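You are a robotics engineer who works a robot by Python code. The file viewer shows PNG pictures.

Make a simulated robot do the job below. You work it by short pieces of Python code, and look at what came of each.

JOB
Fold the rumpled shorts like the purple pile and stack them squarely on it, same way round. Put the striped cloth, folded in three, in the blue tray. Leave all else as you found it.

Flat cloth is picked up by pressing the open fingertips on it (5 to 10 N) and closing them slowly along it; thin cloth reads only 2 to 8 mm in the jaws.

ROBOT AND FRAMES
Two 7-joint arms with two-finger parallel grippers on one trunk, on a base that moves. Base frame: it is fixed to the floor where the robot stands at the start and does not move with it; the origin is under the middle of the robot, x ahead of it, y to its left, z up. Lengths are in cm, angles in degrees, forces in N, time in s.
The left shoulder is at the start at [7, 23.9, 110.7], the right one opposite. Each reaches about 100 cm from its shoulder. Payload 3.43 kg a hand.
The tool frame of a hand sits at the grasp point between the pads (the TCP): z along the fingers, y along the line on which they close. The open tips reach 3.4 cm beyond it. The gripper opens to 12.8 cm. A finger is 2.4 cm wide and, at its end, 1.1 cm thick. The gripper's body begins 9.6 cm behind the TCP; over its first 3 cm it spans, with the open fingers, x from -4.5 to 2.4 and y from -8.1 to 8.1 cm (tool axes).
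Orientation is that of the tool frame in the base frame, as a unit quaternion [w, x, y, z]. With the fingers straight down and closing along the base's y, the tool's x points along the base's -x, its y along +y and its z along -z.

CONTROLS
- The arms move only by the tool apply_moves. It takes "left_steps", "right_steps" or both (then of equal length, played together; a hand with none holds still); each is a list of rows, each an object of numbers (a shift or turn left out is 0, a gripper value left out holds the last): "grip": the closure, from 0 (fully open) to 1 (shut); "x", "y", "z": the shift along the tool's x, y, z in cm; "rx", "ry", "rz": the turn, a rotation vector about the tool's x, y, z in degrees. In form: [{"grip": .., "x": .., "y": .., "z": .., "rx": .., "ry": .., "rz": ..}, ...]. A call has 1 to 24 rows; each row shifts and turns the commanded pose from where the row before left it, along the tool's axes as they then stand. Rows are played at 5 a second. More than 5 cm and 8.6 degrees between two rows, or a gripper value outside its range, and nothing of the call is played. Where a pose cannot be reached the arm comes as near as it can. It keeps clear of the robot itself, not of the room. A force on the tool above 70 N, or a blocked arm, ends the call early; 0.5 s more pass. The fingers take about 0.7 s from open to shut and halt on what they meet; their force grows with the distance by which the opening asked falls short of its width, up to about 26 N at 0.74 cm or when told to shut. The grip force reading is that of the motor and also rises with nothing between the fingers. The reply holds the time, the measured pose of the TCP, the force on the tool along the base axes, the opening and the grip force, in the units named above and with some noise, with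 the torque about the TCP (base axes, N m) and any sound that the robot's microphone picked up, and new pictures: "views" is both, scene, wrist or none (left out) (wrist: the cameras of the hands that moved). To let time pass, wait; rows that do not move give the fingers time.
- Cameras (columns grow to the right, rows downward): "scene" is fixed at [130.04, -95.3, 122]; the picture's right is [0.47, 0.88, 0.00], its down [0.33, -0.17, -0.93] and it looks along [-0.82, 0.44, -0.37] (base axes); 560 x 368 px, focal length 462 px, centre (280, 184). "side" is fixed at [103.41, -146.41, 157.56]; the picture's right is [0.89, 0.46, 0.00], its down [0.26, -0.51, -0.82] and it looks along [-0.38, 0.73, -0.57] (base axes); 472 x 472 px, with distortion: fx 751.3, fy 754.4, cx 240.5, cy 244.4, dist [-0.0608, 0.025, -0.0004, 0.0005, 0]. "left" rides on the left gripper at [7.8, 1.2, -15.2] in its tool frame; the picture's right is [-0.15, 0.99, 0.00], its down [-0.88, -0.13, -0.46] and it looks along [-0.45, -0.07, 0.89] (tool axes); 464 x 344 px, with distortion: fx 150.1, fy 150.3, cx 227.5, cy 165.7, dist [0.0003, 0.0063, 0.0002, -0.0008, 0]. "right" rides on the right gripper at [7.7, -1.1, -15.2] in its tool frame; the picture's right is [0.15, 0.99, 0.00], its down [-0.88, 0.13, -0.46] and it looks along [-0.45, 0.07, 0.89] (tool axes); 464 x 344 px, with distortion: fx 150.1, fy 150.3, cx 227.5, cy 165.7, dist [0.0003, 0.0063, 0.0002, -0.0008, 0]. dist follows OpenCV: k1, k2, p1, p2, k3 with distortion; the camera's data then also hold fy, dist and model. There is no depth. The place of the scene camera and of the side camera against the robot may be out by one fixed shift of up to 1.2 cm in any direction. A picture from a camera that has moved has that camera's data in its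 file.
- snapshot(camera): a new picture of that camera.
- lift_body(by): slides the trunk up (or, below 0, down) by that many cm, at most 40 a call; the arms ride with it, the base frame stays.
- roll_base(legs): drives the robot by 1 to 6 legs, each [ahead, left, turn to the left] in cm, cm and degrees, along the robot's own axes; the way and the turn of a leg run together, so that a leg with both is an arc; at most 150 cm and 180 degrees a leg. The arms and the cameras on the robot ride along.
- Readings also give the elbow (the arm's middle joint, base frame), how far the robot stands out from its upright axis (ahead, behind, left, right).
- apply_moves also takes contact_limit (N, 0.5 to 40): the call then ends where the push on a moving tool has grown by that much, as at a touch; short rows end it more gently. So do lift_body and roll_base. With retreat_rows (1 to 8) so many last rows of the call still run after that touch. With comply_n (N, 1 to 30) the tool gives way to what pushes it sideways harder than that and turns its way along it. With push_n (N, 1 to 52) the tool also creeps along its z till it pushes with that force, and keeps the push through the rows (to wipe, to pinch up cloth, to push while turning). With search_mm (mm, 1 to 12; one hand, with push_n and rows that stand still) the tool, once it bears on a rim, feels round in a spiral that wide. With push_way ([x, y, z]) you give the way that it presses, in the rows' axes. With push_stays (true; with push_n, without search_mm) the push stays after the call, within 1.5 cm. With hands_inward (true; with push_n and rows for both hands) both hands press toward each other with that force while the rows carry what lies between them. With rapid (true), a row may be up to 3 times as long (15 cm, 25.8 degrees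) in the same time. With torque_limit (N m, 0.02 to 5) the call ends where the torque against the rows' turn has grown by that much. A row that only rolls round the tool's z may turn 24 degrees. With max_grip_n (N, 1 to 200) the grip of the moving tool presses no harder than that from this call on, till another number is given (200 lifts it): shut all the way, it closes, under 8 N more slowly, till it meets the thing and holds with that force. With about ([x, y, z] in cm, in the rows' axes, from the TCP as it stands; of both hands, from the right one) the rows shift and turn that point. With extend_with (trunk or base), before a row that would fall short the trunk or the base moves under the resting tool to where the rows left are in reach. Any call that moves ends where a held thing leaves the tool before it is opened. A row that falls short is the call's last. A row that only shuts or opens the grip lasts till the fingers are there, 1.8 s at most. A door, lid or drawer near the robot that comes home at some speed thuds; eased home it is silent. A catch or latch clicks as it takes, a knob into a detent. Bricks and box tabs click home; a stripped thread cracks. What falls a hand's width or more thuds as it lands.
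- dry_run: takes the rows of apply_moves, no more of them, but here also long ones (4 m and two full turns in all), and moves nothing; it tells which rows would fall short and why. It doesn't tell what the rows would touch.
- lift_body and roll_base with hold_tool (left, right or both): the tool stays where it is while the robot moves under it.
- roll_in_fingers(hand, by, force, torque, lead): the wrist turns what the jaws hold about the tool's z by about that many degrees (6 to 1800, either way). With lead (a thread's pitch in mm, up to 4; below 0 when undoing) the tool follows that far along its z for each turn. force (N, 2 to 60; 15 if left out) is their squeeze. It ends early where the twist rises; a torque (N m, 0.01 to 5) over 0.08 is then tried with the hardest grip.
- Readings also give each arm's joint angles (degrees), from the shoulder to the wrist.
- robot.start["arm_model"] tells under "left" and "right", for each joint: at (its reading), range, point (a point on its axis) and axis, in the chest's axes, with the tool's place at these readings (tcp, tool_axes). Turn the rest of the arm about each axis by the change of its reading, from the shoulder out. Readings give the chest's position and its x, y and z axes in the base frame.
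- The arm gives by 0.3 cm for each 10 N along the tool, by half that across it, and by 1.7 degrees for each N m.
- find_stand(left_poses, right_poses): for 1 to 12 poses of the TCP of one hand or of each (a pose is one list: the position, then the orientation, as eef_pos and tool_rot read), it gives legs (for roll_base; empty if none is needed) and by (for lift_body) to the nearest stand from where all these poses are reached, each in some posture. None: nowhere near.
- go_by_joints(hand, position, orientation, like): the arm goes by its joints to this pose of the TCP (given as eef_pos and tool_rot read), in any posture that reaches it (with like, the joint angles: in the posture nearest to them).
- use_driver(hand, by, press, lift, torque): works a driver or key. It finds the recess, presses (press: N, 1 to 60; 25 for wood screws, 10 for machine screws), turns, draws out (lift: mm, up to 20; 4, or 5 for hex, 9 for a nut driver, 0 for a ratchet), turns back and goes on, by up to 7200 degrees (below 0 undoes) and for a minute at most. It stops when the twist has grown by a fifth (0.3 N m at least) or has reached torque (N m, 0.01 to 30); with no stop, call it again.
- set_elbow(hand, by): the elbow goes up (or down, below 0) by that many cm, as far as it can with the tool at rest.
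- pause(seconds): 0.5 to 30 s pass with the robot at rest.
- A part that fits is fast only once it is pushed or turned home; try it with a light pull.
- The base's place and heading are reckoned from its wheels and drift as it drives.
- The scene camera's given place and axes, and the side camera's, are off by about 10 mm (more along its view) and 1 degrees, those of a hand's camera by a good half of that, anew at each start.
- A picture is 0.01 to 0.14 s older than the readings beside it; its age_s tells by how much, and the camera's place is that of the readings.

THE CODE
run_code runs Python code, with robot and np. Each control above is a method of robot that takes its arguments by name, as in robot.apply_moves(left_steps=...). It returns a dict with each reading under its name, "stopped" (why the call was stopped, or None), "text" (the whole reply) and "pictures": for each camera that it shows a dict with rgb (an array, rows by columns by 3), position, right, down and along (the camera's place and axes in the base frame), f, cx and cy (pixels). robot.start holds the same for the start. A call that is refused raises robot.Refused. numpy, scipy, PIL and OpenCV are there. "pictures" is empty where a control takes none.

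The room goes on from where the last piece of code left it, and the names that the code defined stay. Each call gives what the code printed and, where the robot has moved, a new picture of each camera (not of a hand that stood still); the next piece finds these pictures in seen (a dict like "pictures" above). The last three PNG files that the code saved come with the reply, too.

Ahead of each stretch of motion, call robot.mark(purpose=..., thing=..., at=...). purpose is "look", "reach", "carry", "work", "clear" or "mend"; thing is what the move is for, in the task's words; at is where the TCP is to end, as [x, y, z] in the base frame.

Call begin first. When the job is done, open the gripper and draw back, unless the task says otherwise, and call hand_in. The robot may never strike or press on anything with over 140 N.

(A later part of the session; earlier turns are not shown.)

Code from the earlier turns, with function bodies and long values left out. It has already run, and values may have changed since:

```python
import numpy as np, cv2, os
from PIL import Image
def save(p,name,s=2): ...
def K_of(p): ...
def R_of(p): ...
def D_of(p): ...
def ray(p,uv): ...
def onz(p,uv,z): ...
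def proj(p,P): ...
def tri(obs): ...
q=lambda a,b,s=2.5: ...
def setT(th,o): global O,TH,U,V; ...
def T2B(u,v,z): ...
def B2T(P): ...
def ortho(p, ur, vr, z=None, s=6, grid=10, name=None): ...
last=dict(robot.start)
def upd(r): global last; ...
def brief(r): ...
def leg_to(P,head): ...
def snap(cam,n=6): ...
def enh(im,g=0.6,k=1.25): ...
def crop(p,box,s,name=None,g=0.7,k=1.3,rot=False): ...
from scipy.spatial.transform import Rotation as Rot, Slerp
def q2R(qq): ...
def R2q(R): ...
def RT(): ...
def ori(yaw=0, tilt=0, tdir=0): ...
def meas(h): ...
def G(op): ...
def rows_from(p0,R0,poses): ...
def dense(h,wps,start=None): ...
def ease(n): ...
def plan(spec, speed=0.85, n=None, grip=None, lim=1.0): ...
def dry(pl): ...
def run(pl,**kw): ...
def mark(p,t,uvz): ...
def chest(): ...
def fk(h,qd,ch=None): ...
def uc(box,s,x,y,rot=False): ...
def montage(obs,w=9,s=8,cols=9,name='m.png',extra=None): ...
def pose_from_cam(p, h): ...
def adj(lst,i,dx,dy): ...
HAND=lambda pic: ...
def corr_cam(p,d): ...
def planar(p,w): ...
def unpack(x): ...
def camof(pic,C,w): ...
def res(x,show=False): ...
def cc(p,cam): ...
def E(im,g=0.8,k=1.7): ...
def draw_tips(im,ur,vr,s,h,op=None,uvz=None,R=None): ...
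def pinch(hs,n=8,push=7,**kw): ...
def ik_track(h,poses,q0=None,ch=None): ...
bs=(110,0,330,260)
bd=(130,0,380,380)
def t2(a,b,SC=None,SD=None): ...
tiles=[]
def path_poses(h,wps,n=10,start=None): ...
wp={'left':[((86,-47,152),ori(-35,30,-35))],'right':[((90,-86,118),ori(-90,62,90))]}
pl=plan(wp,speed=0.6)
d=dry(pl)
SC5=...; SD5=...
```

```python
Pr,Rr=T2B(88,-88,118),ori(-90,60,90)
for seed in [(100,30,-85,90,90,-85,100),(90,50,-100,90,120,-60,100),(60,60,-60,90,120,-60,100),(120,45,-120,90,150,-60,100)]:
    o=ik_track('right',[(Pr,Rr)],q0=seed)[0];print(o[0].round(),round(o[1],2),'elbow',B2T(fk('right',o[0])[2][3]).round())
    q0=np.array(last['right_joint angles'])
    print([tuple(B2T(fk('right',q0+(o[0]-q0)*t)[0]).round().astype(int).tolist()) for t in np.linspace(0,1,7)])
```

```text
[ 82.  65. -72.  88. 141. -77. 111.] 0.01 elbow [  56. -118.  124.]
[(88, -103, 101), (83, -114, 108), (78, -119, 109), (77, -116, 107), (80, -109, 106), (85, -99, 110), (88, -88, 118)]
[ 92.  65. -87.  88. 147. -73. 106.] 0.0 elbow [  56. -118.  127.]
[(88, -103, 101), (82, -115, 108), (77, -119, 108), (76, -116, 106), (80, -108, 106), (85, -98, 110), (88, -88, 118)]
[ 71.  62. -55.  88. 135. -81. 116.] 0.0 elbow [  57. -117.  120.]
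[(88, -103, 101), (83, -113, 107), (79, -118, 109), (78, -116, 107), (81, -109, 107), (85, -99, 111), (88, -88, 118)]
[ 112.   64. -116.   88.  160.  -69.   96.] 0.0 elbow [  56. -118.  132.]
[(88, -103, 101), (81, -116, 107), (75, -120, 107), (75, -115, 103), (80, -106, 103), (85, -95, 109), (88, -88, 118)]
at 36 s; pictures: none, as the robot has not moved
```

```python
mark('work','rumpled shorts: turn the free waistband corner toward the right hand',(86,-47,152))
r=run(plan({'left':[((86,-47,152),ori(-60,30,-35))]},speed=0.7))
mark('reach','second waistband corner of the shorts',(88,-88,118))
r=upd(robot.go_by_joints(hand='right',position=[float(x) for x in Pr],orientation=R2q(Rr),like=[82,65,-72,88,141,-77,111]));brief(r)
def snaps(*cams): return [snap(c,1) for c in cams]
SC5,SD5,L5,R5=snaps('scene','side','left','right')
crop(SC5,(110,0,330,260),4.5,'sc1.png',g=0.6,k=1.7);crop(R5,(60,0,400,230),4,'r2.png',g=0.6,k=1.5);crop(L5,(100,0,400,230),4,'l3.png',g=0.6,k=1.5);
```

```text
t 40.9 stopped: None
  left T [ 85.9 -47.  152. ] F [-0.8, -0.8, -3.6] open 0.84 gf 22.1 q [126.8, 26.4, -68.4, 81.1, 105.8, -103.1, 5.5]
  right T [  87.8 -102.9  100.2] F [0.7, 0.7, 0.7] open 12.8 gf 0.1 q [-53.0, 129.9, 27.7, 94.9, 113.7, -58.3, 25.2]
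t 48.2 stopped: None
  left T [ 86. -47. 152.] F [-0.6, -1.1, -3.7] open 0.84 gf 21.5 q [126.8, 26.4, -68.4, 80.9, 105.8, -103.1, 5.5]
  right T [ 88. -88. 118.] F [0.6, -1.9, 0.5] open 12.8 gf 0.0 q [79.8, 64.8, -68.1, 89.2, 140.0, -76.7, 112.9]
at 49 s; pictures: scene, right, left, side, sc1.png, r2.png, l3.png
```

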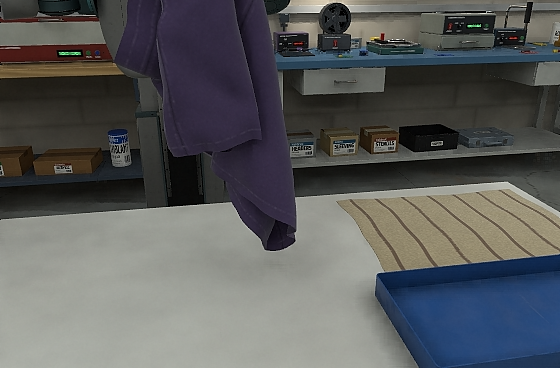

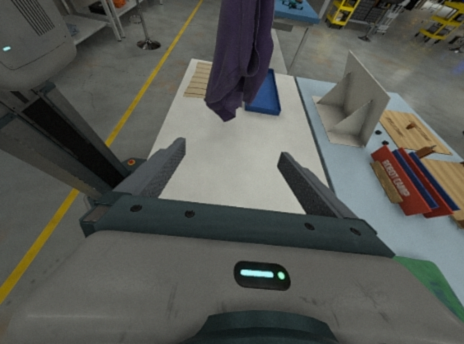

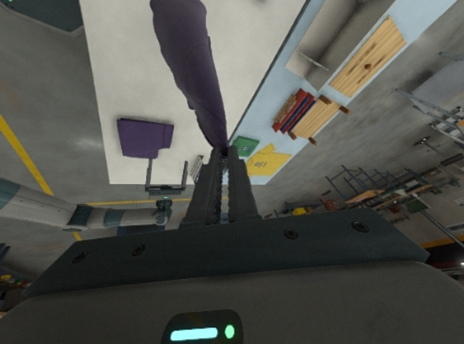

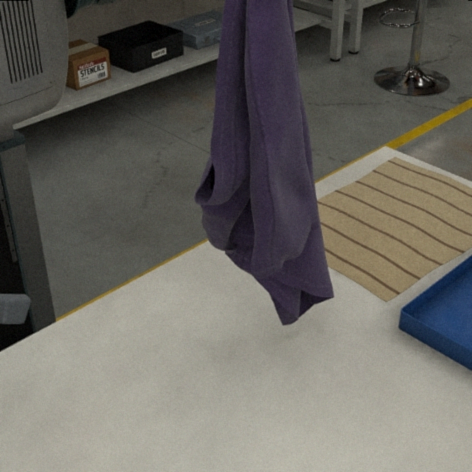

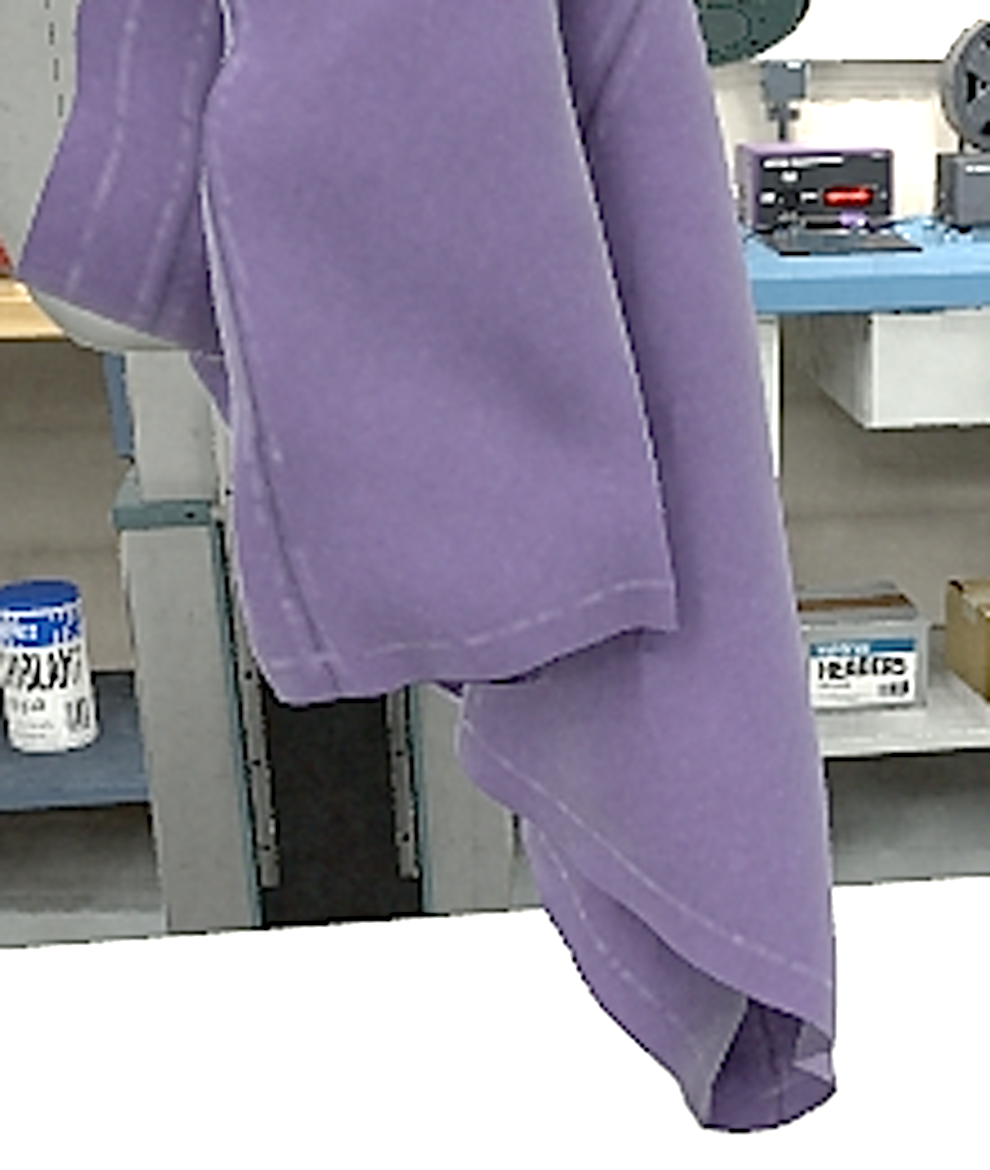

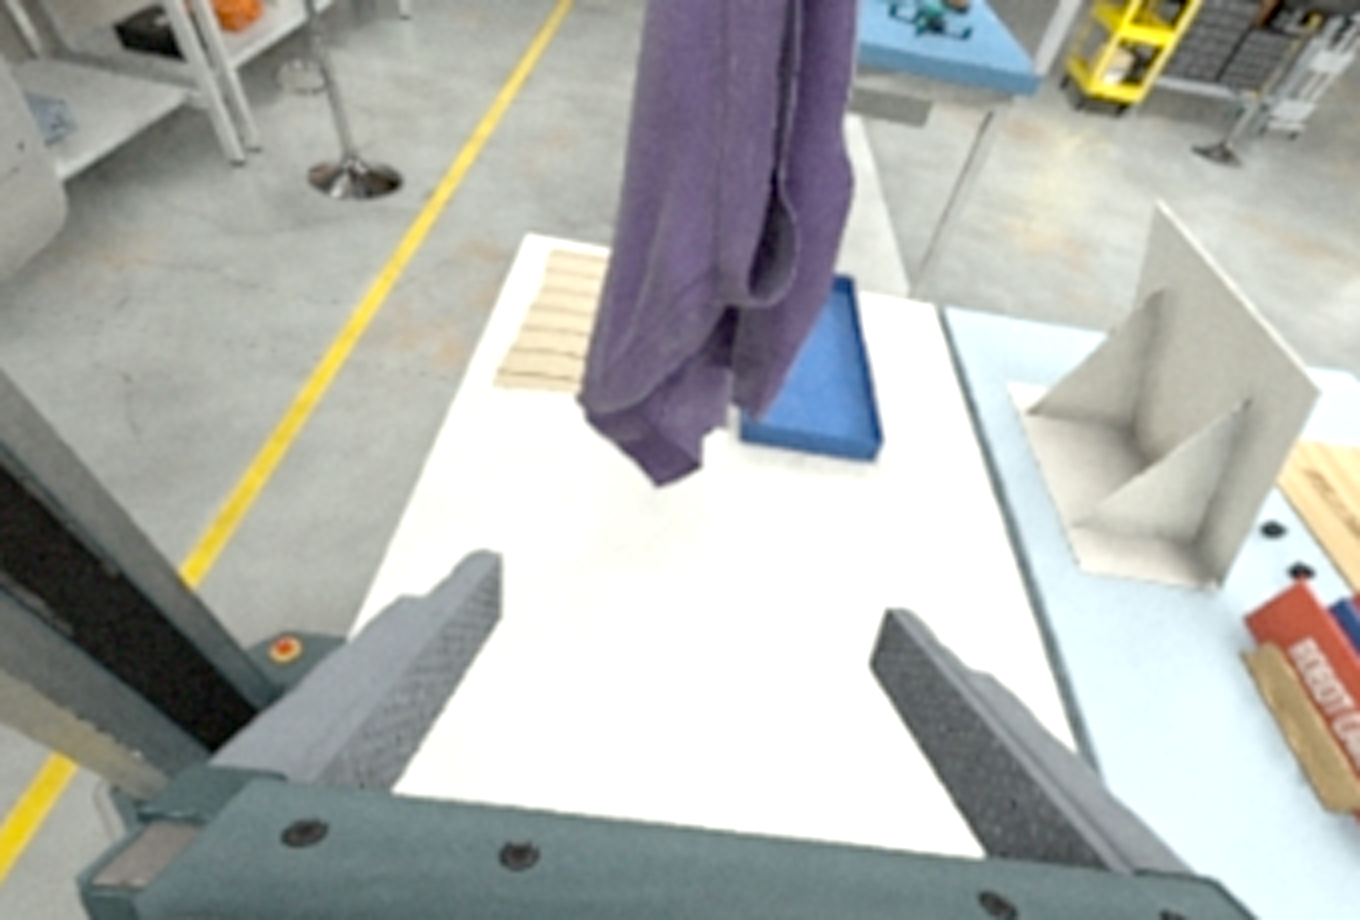

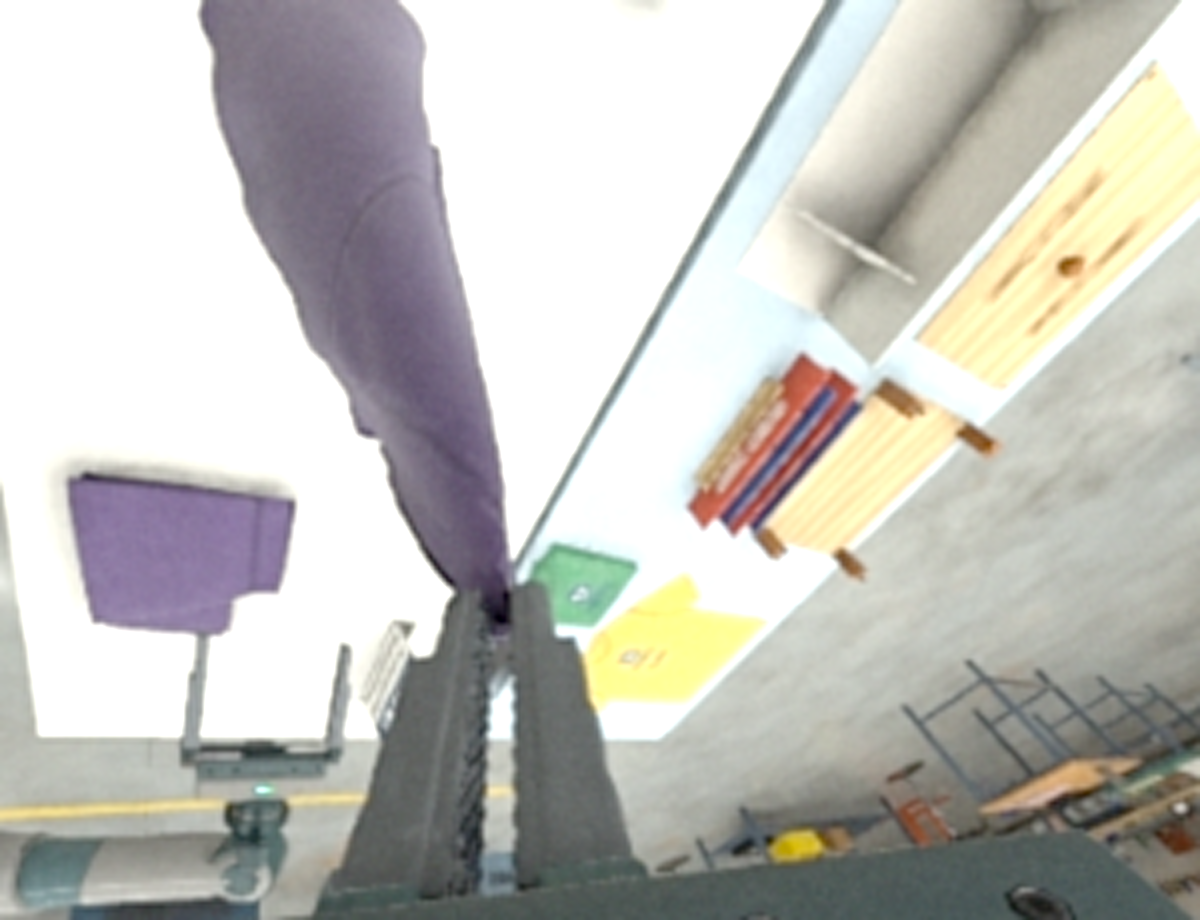

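```python
tiles=[]
for i in range(4):
    a,b,c=snaps('scene','side','right')
    tiles.append(np.vstack([crop(a,(95,0,185,100),3.7,g=0.6,k=1.7),crop(b,(175,140,265,250),3.7,g=0.6,k=1.7),crop(c,(225,35,285,95),5.55,g=0.6,k=1.7)]))
    print(robot.snapshot(camera='side')['text'][:40])
Image.fromarray(np.hstack(tiles)).save('m.png');SC6,SD6,R6=a,b,c
crop(snap('left',1),(190,110,260,185),14,'l3.png',g=0.55,k=1.9);
```

```text
taken
taken
taken
taken
at 49 s; pictures: m.png, l3.png
```

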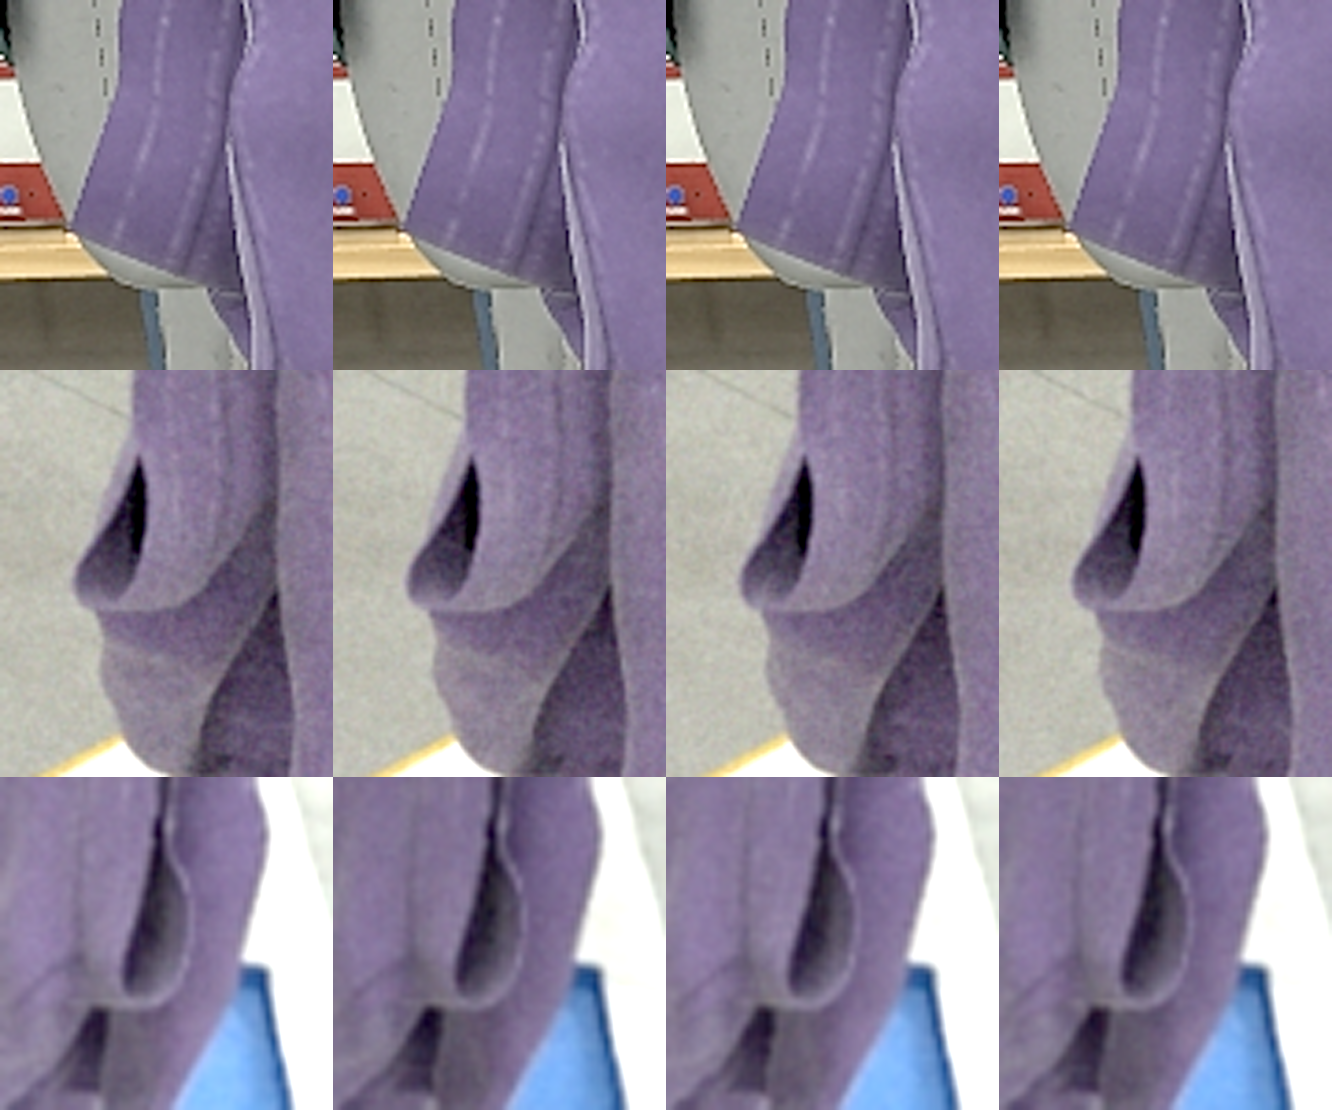

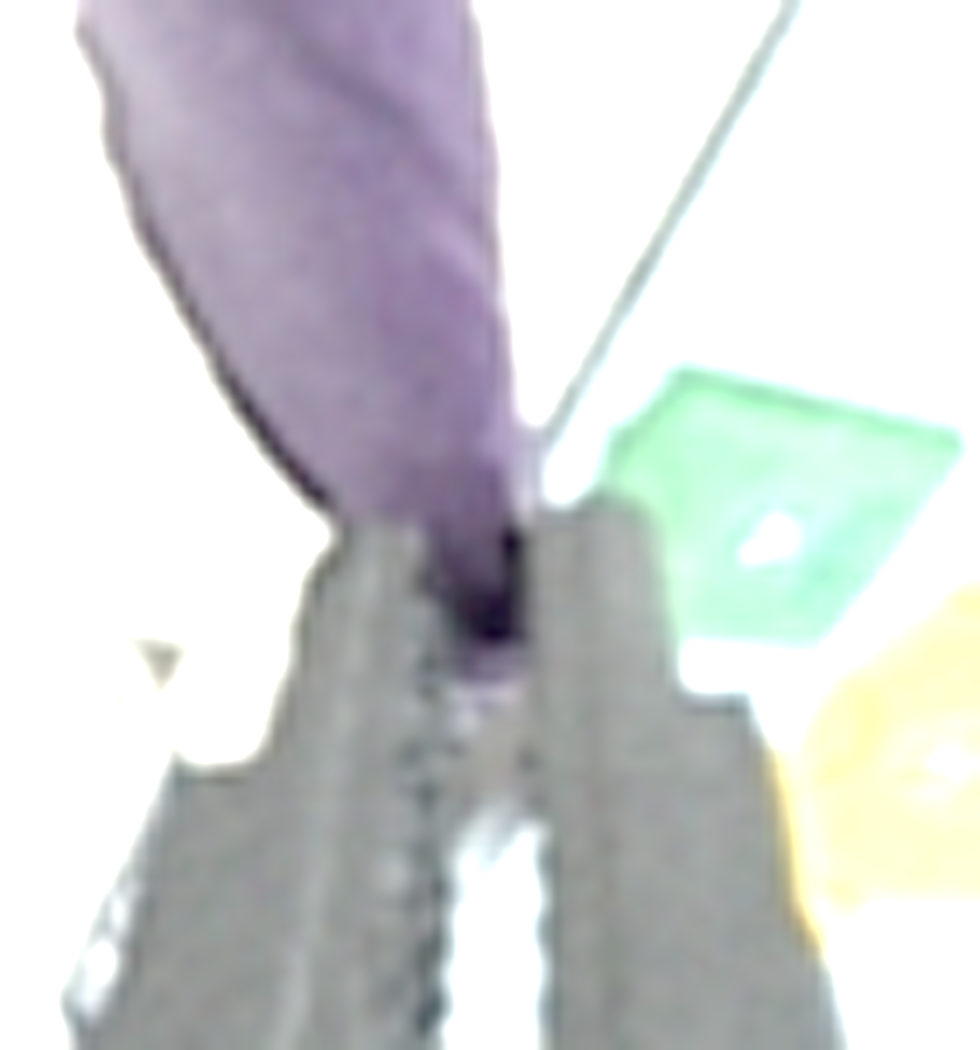

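```python
def t3(a=None,b=None,c=None):
    o=[]
    if a: o.append((cc(SC6,'scene'),uc((95,0,185,100),3.7,*a)))
    if b: o.append((cc(SD6,'side'),uc((175,140,265,250),3.7,b[0],b[1]-370)))
    if c: o.append((cc(R6,'right'),uc((225,35,285,95),5.55,c[0],c[1]-777)))
    X,e=tri(o);return B2T(X).round(1),e
print('B',t3((72,231),(90,606),(138,1003)))
print('near layer',t3(None,(76,585),(123,985)))
print('far layer',t3((90,178),(133,580),(185,965)))
print('kink',t3((118,95),(142,460),(168,850)))
print('band lower',t3((185,282),(170,609),(88,1005)))
```

```text
B (array([ 91. , -61.2, 115. ]), [array([0.2, 0.3]), array([-0.3, -1.1]), array([0.2, 0.4])])
near layer (array([ 90.3, -61. , 115.4]), [array([ 0.1, -1.7]), array([0.1, 0.9])])
far layer (array([ 92.5, -60.5, 116.5]), [array([-2.3,  3.3]), array([ 1.8, -3.6]), array([-0.2, -0.4])])
kink (array([ 91.1, -59.1, 119.4]), [array([-0. ,  0.7]), array([-0.2, -3.3]), array([0.3, 1.6])])
band lower (array([ 89.7, -57.4, 112.8]), [array([2.9, 1.2]), array([-4.6, -2. ]), array([1.7, 0.5])])
at 49 s; pictures: none, as the robot has not moved
```

```python
Rb=ori(-83,67,97)
mark('reach','second waistband corner of the shorts',(91.1,-60.8,115.8))
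pl=plan({'right':[((92,-70,119),Rb),((91.1,-60.8,115.8),Rb)]},speed=0.6,grip={'right':(6.5,0,0.6)});d=dry(pl)
r=run(pl)
SC6,SD6,R6=snaps('scene','side','right')
crop(SC6,(40,0,240,150),5,'sc1.png',g=0.6,k=1.7);crop(R6,(150,40,320,210),6,'r2.png',g=0.6,k=1.6);crop(SD6,(110,110,310,290),5,'sd1.png',g=0.6,k=1.6);
```

```text
dry 10 rows: every row is in reach
t 51.6 stopped: None
  left T [ 85.9 -46.9 152. ] F [-0.9, -1.1, -3.8] open 0.84 gf 22.2 q [126.8, 26.5, -68.4, 81.3, 105.8, -103.1, 5.7]
  right T [ 91.  -60.8 115.9] F [0.7, -2.4, 2.2] open 6.5 gf 0.1 q [78.6, 39.5, -72.2, 91.8, 134.5, -56.9, 120.9]
at 53 s; pictures: scene, right, side, sc1.png, r2.png, sd1.png
```

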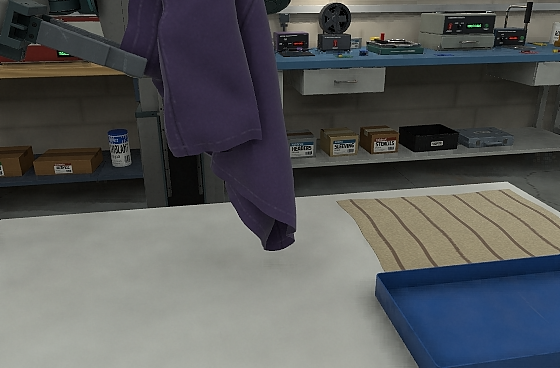

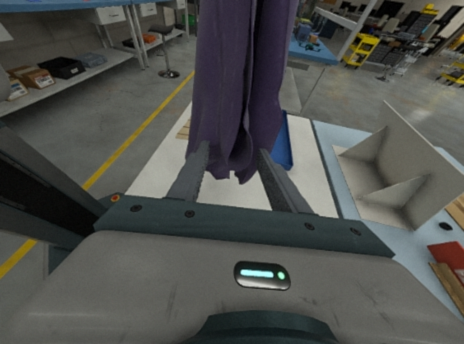

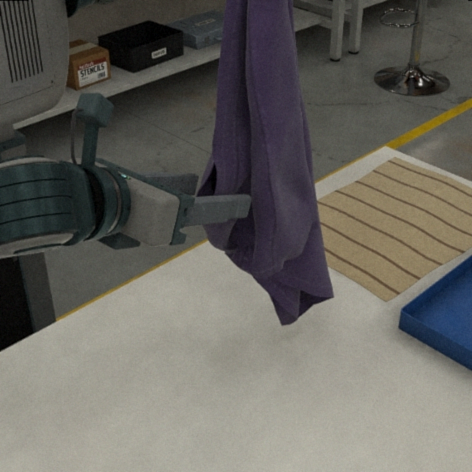

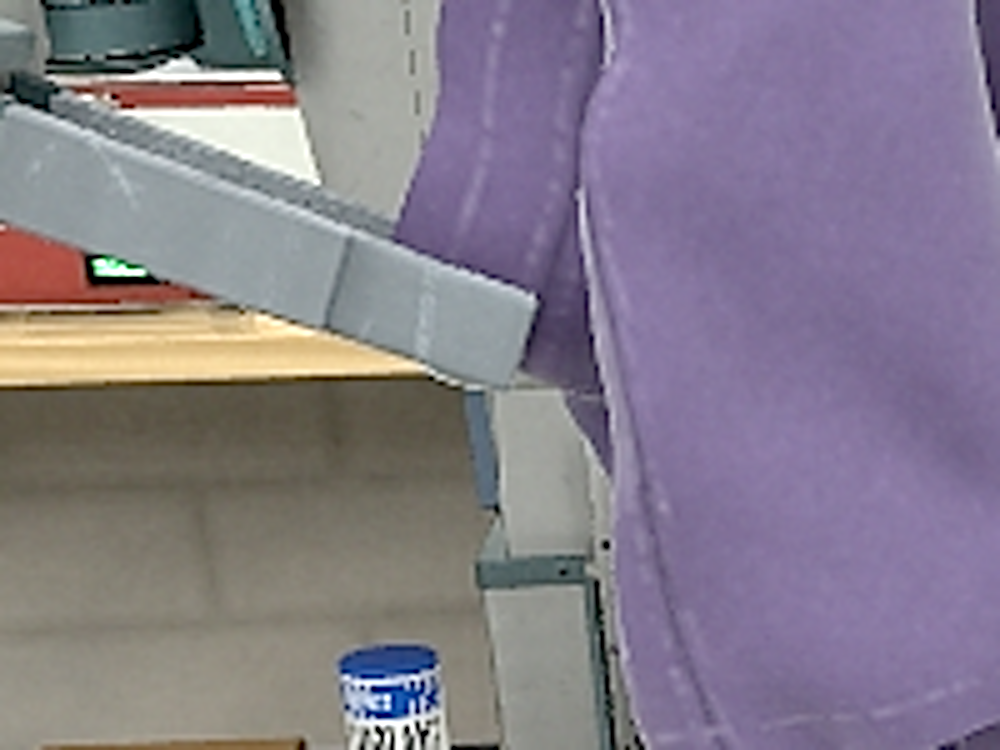

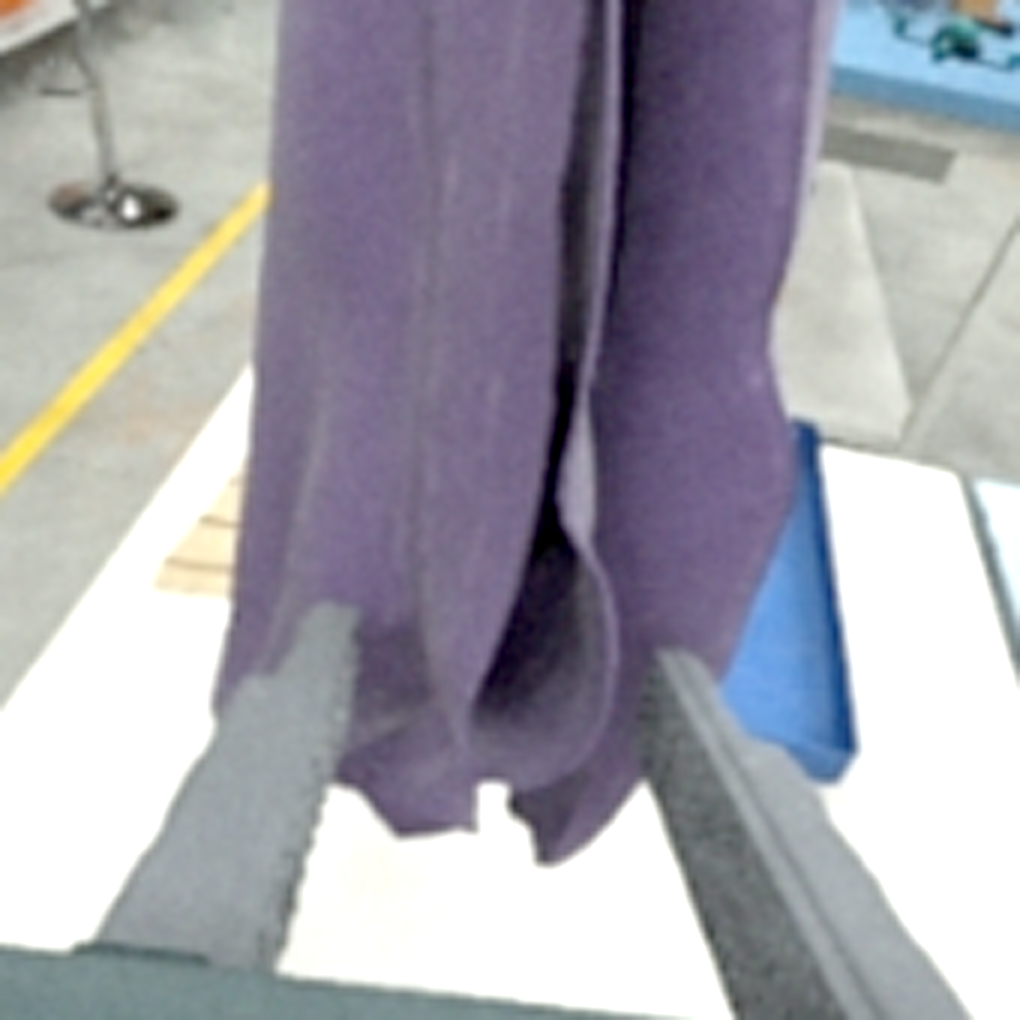

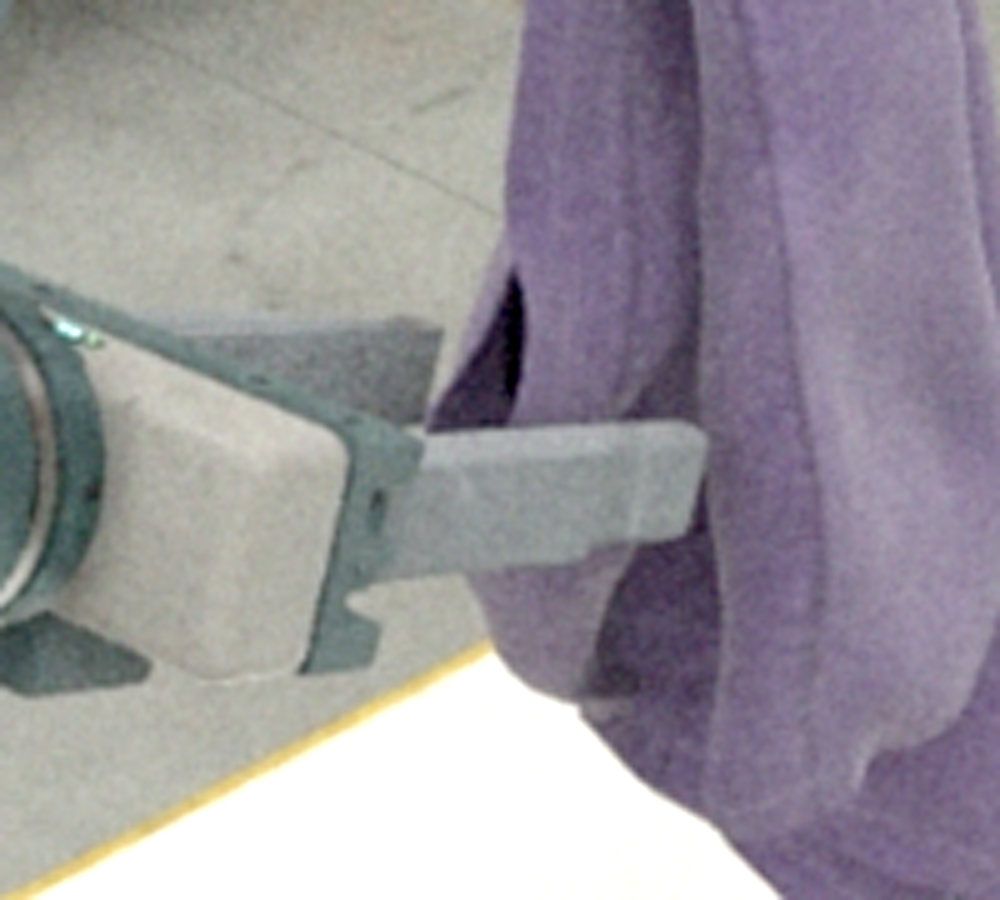

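```python
r=upd(robot.apply_moves(right_steps=[dict(grip=0.62,x=0.3,y=0.3),dict(grip=0.75,x=0.3,y=0.2),dict(grip=0.88),dict(grip=1.0),dict(grip=1.0)]));brief(r)
def tip(h):
    p,R=meas(h);return B2T(p+R.apply([0,0,3.4]))
def tcp_for_tip(t,R): return B2T(T2B(*t)-R.apply([0,0,3.4]))
def plan_tips(seq):
    # seq: {hand:[(tip uvz,R,opening or None)]} one entry per row
    out={}
    for h,l in seq.items():
        out[h+'_steps']=rows_from(*meas(h),[(T2B(*tcp_for_tip(e[0],e[1])),e[1],None if len(e)<3 or e[2] is None else G(e[2])) for e in l])
    print({k:(round(max(np.linalg.norm([r['x'],r['y'],r['z']]) for r in v),2),round(max(np.linalg.norm([r['rx'],r['ry'],r['rz']]) for r in v),2)) for k,v in out.items()})
    return out
def slerp(Ra,Rb,f): return Slerp([0,1],Rot.concatenate([Ra,Rb]))(float(np.clip(f,0,1)))
def smooth(n):
    t=np.arange(1,n+1)/n;return t-np.sin(2*np.pi*t)/(2*np.pi)*0.8
a0,b0=tip('left'),tip('right');print(a0,b0,np.linalg.norm(a0-b0))
m0=(a0+b0)/2;d0=(a0-b0);l0=np.linalg.norm(d0);d0/=l0
m1=np.array([76,-58,132.]);d1=np.array([0,1.,0]);l1=33.5
RL1,RR1=ori(0,20,0),ori(-90,20,30)
seq={'left':[],'right':[]}
for f in smooth(18):
    d=d0*(1-f)+d1*f;d/=np.linalg.norm(d);l=l0+(l1-l0)*min(1,2*f);m=m0+(m1-m0)*f+np.array([0,0,2*np.sin(np.pi*f)])
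    seq['left'].append((m+d*l/2,slerp(meas('left')[1],RL1,f)));seq['right'].append((m-d*l/2,slerp(meas('right')[1],RR1,f)))
pl=plan_tips(seq);dry(pl)
crop(snap('right',1),(150,40,320,210),6,'r2.png',g=0.6,k=1.6);
```

```text
t 59.2 stopped: None
  left T [ 86.  -46.9 152. ] F [-0.8, -1.1, -3.8] open 0.84 gf 21.7 q [126.8, 26.5, -68.4, 81.2, 105.8, -103.1, 5.7]
  right T [ 91.5 -60.4 116.4] F [1.2, -2.0, 2.0] open 0.52 gf 4.2 q [79.1, 38.6, -72.0, 90.5, 134.7, -57.7, 121.1]
[ 87.35947749 -47.90807889 149.08715234] [ 91.11576916 -57.30662092 115.03643744] 35.52314040976538
{'left_steps': (np.float64(2.52), np.float64(5.84)), 'right_steps': (np.float64(3.38), np.float64(6.03))}
dry 18 rows: every row is in reach
at 59 s; pictures: scene, right, side, r2.png
```

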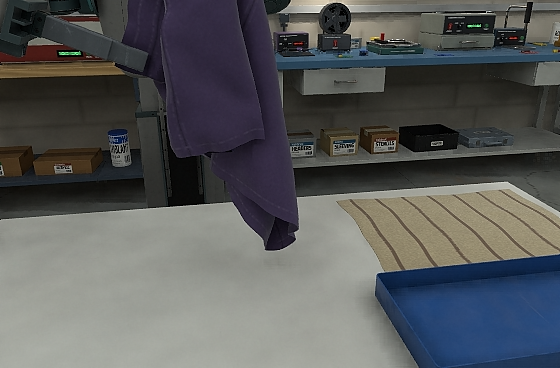

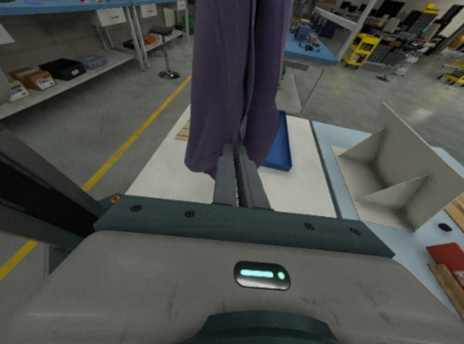

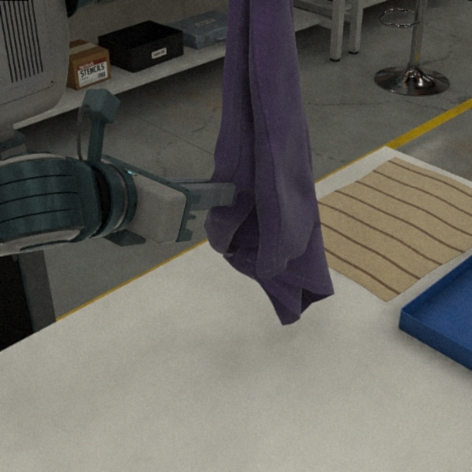

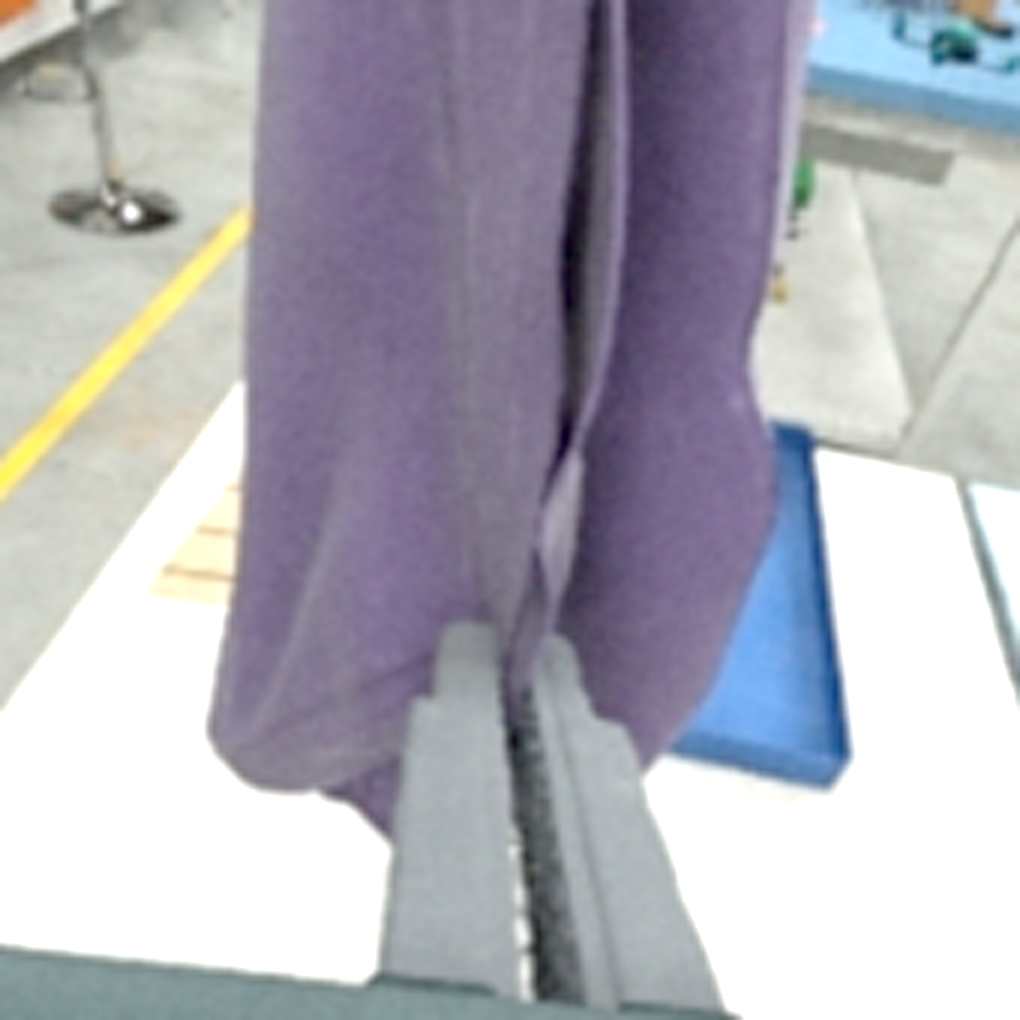

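```python
r=upd(robot.pause(seconds=0.5));print(r['text'])
SC6,SD6,R6=snaps('scene','side','right')
crop(SC6,(80,10,200,110),9,'sc1.png',g=0.6,k=1.7);crop(SD6,(170,140,280,260),8,'sd1.png',g=0.6,k=1.6);
```

```text
clock: 59.7
left_eef_pos: [67.01, -71.43, 152.03]
left_tool_rot: [0.251, 0.606, 0.752, -0.065]
left_contact_force: [-1.4, -1.4, -3.7]
left_mean force: [-0.99, -1.14, -3.73]
left_moment: [0.16, -0.24, 0.16]
left_opening: 0.84
left_gripper_force: 21.8
left_joint angles: [126.8, 26.5, -68.4, 81.2, 105.8, -103.1, 5.7]
left_elbow: [57.4, -36.3, 150.4]
right_eef_pos: [68.07, -85.97, 116.37]
right_tool_rot: [-0.352, 0.644, 0.53, 0.424]
right_contact_force: [1.1, -1.8, 1.8]
right_mean force: [1.24, -2.0, 1.69]
right_moment: [-0.24, 0.09, 0.18]
right_opening: 0.52
right_gripper_force: 4.7
right_joint angles: [79.1, 38.6, -72.0, 90.5, 134.7, -57.7, 121.1]
right_elbow: [33.5, -121.7, 120.0]
trunk travel left (down, up): [-73.6, 20.4]
robot x, y, heading: [8.97, -62.57, -18.1]
stands out: [72.0, 30.0, 49.0, 57.0]
chest position: [9.19, -63.01, 125.67]
chest axes: [[0.9505, -0.3107, -0.0046], [0.3107, 0.9505, 0.0003], [0.0042, -0.0017, 1.0]]
at 60 s; pictures: scene, side, sc1.png, sd1.png
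```

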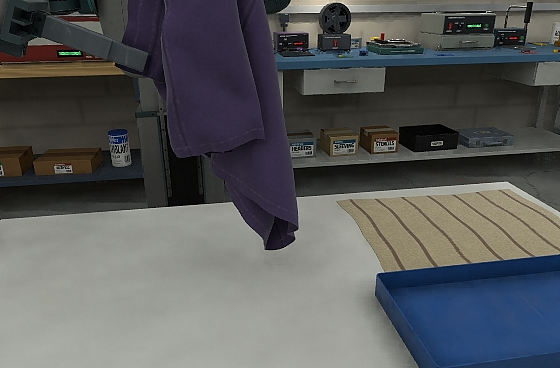

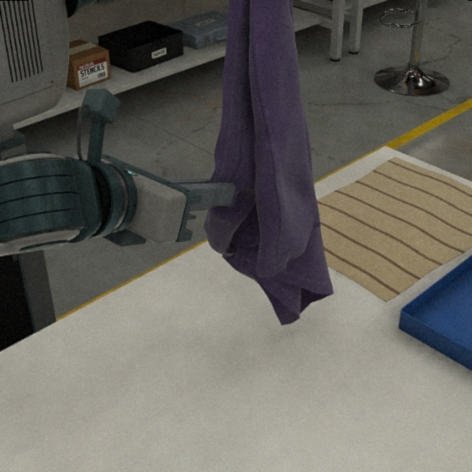

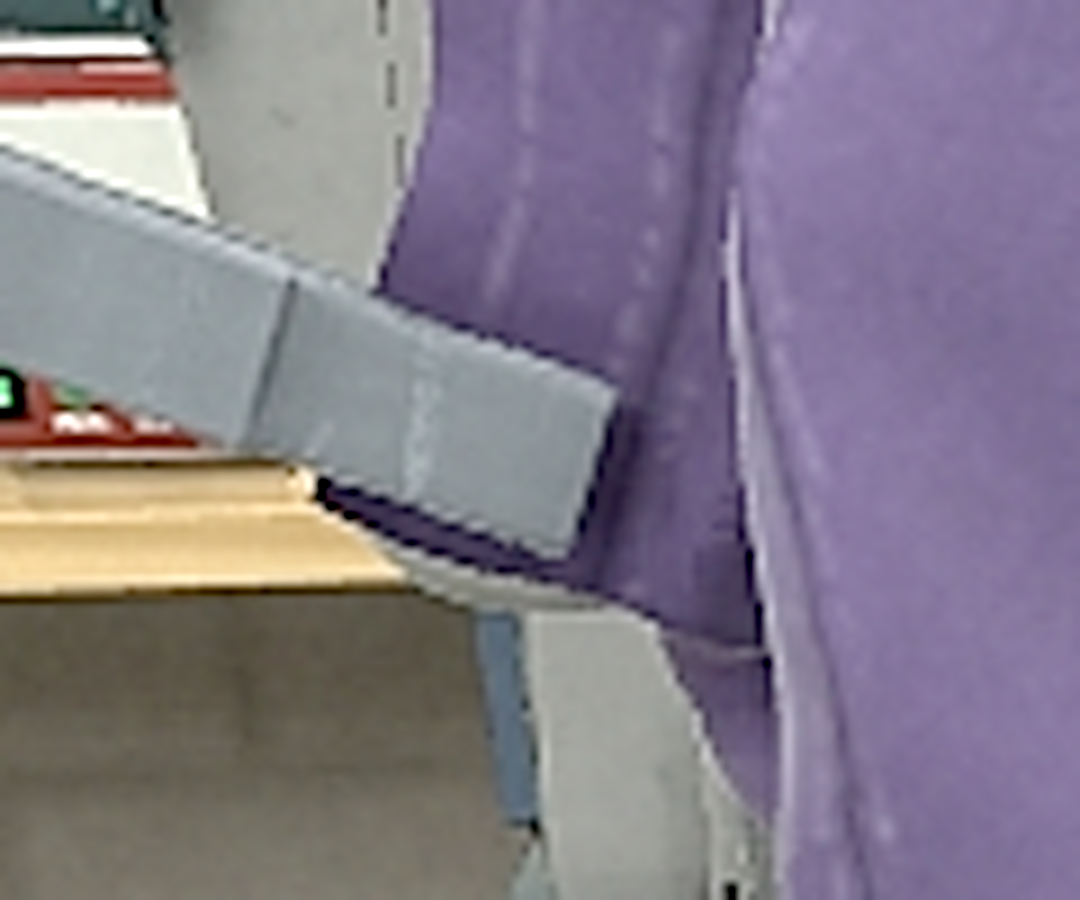

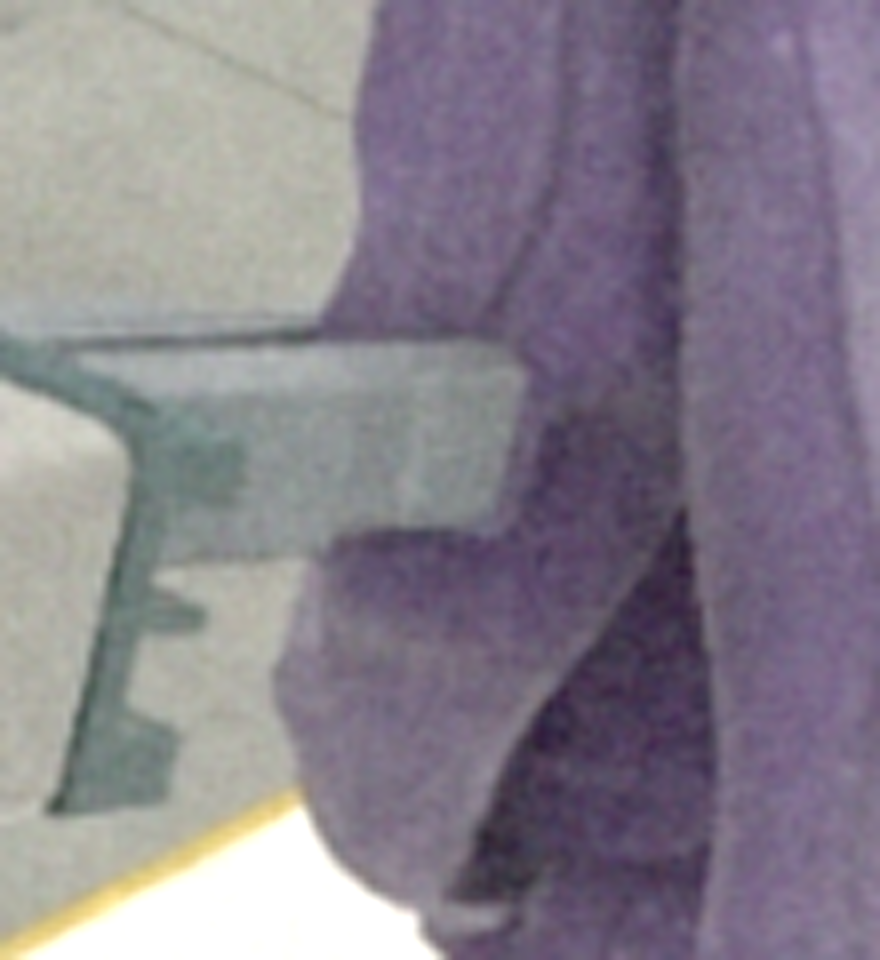

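```python
for row in pl['right_steps']: row['grip']=1.0
mark('work','rumpled shorts: spread by the waistband',(76,-58,135))
r=run(pl);r=upd(robot.pause(seconds=1.0));brief(r)
SC6,SD6,R6,L6=snaps('scene','side','right','left')
crop(SC6,(0,0,380,260),3.5,'sc1.png',g=0.6,k=1.7);crop(SD6,(0,0,400,380),3,'sd1.png',g=0.6,k=1.6);
Image.fromarray(np.hstack([crop(L6,(60,0,300,200),3,g=0.6,k=1.6),crop(R6,(120,0,360,200),3,g=0.6,k=1.6)])).save('m.png')
```

```text
t 63.9 stopped: None
  left T [ 74.9 -41.2 135.2] F [-0.9, -1.2, -1.7] open 0.88 gf 23.0 q [131.1, 38.6, -84.5, 118.3, 113.3, -98.3, 82.0]
  right T [ 74.8 -75.4 135.1] F [-0.3, 0.4, -1.8] open 0.5 gf 3.7 q [127.9, 47.1, -81.2, 118.6, 116.1, -93.9, 167.5]
t 65.2 stopped: None
  left T [ 74.9 -41.2 135.2] F [-0.7, -1.6, -1.8] open 0.88 gf 23.0 q [131.1, 38.6, -84.5, 118.3, 113.3, -98.3, 81.9]
  right T [ 74.9 -75.4 135.1] F [0.4, 0.1, -1.5] open 0.5 gf 3.4 q [127.9, 47.1, -81.2, 118.4, 116.2, -93.9, 167.3]
at 67 s; pictures: scene, right, left, side, sc1.png, sd1.png, m.png
```

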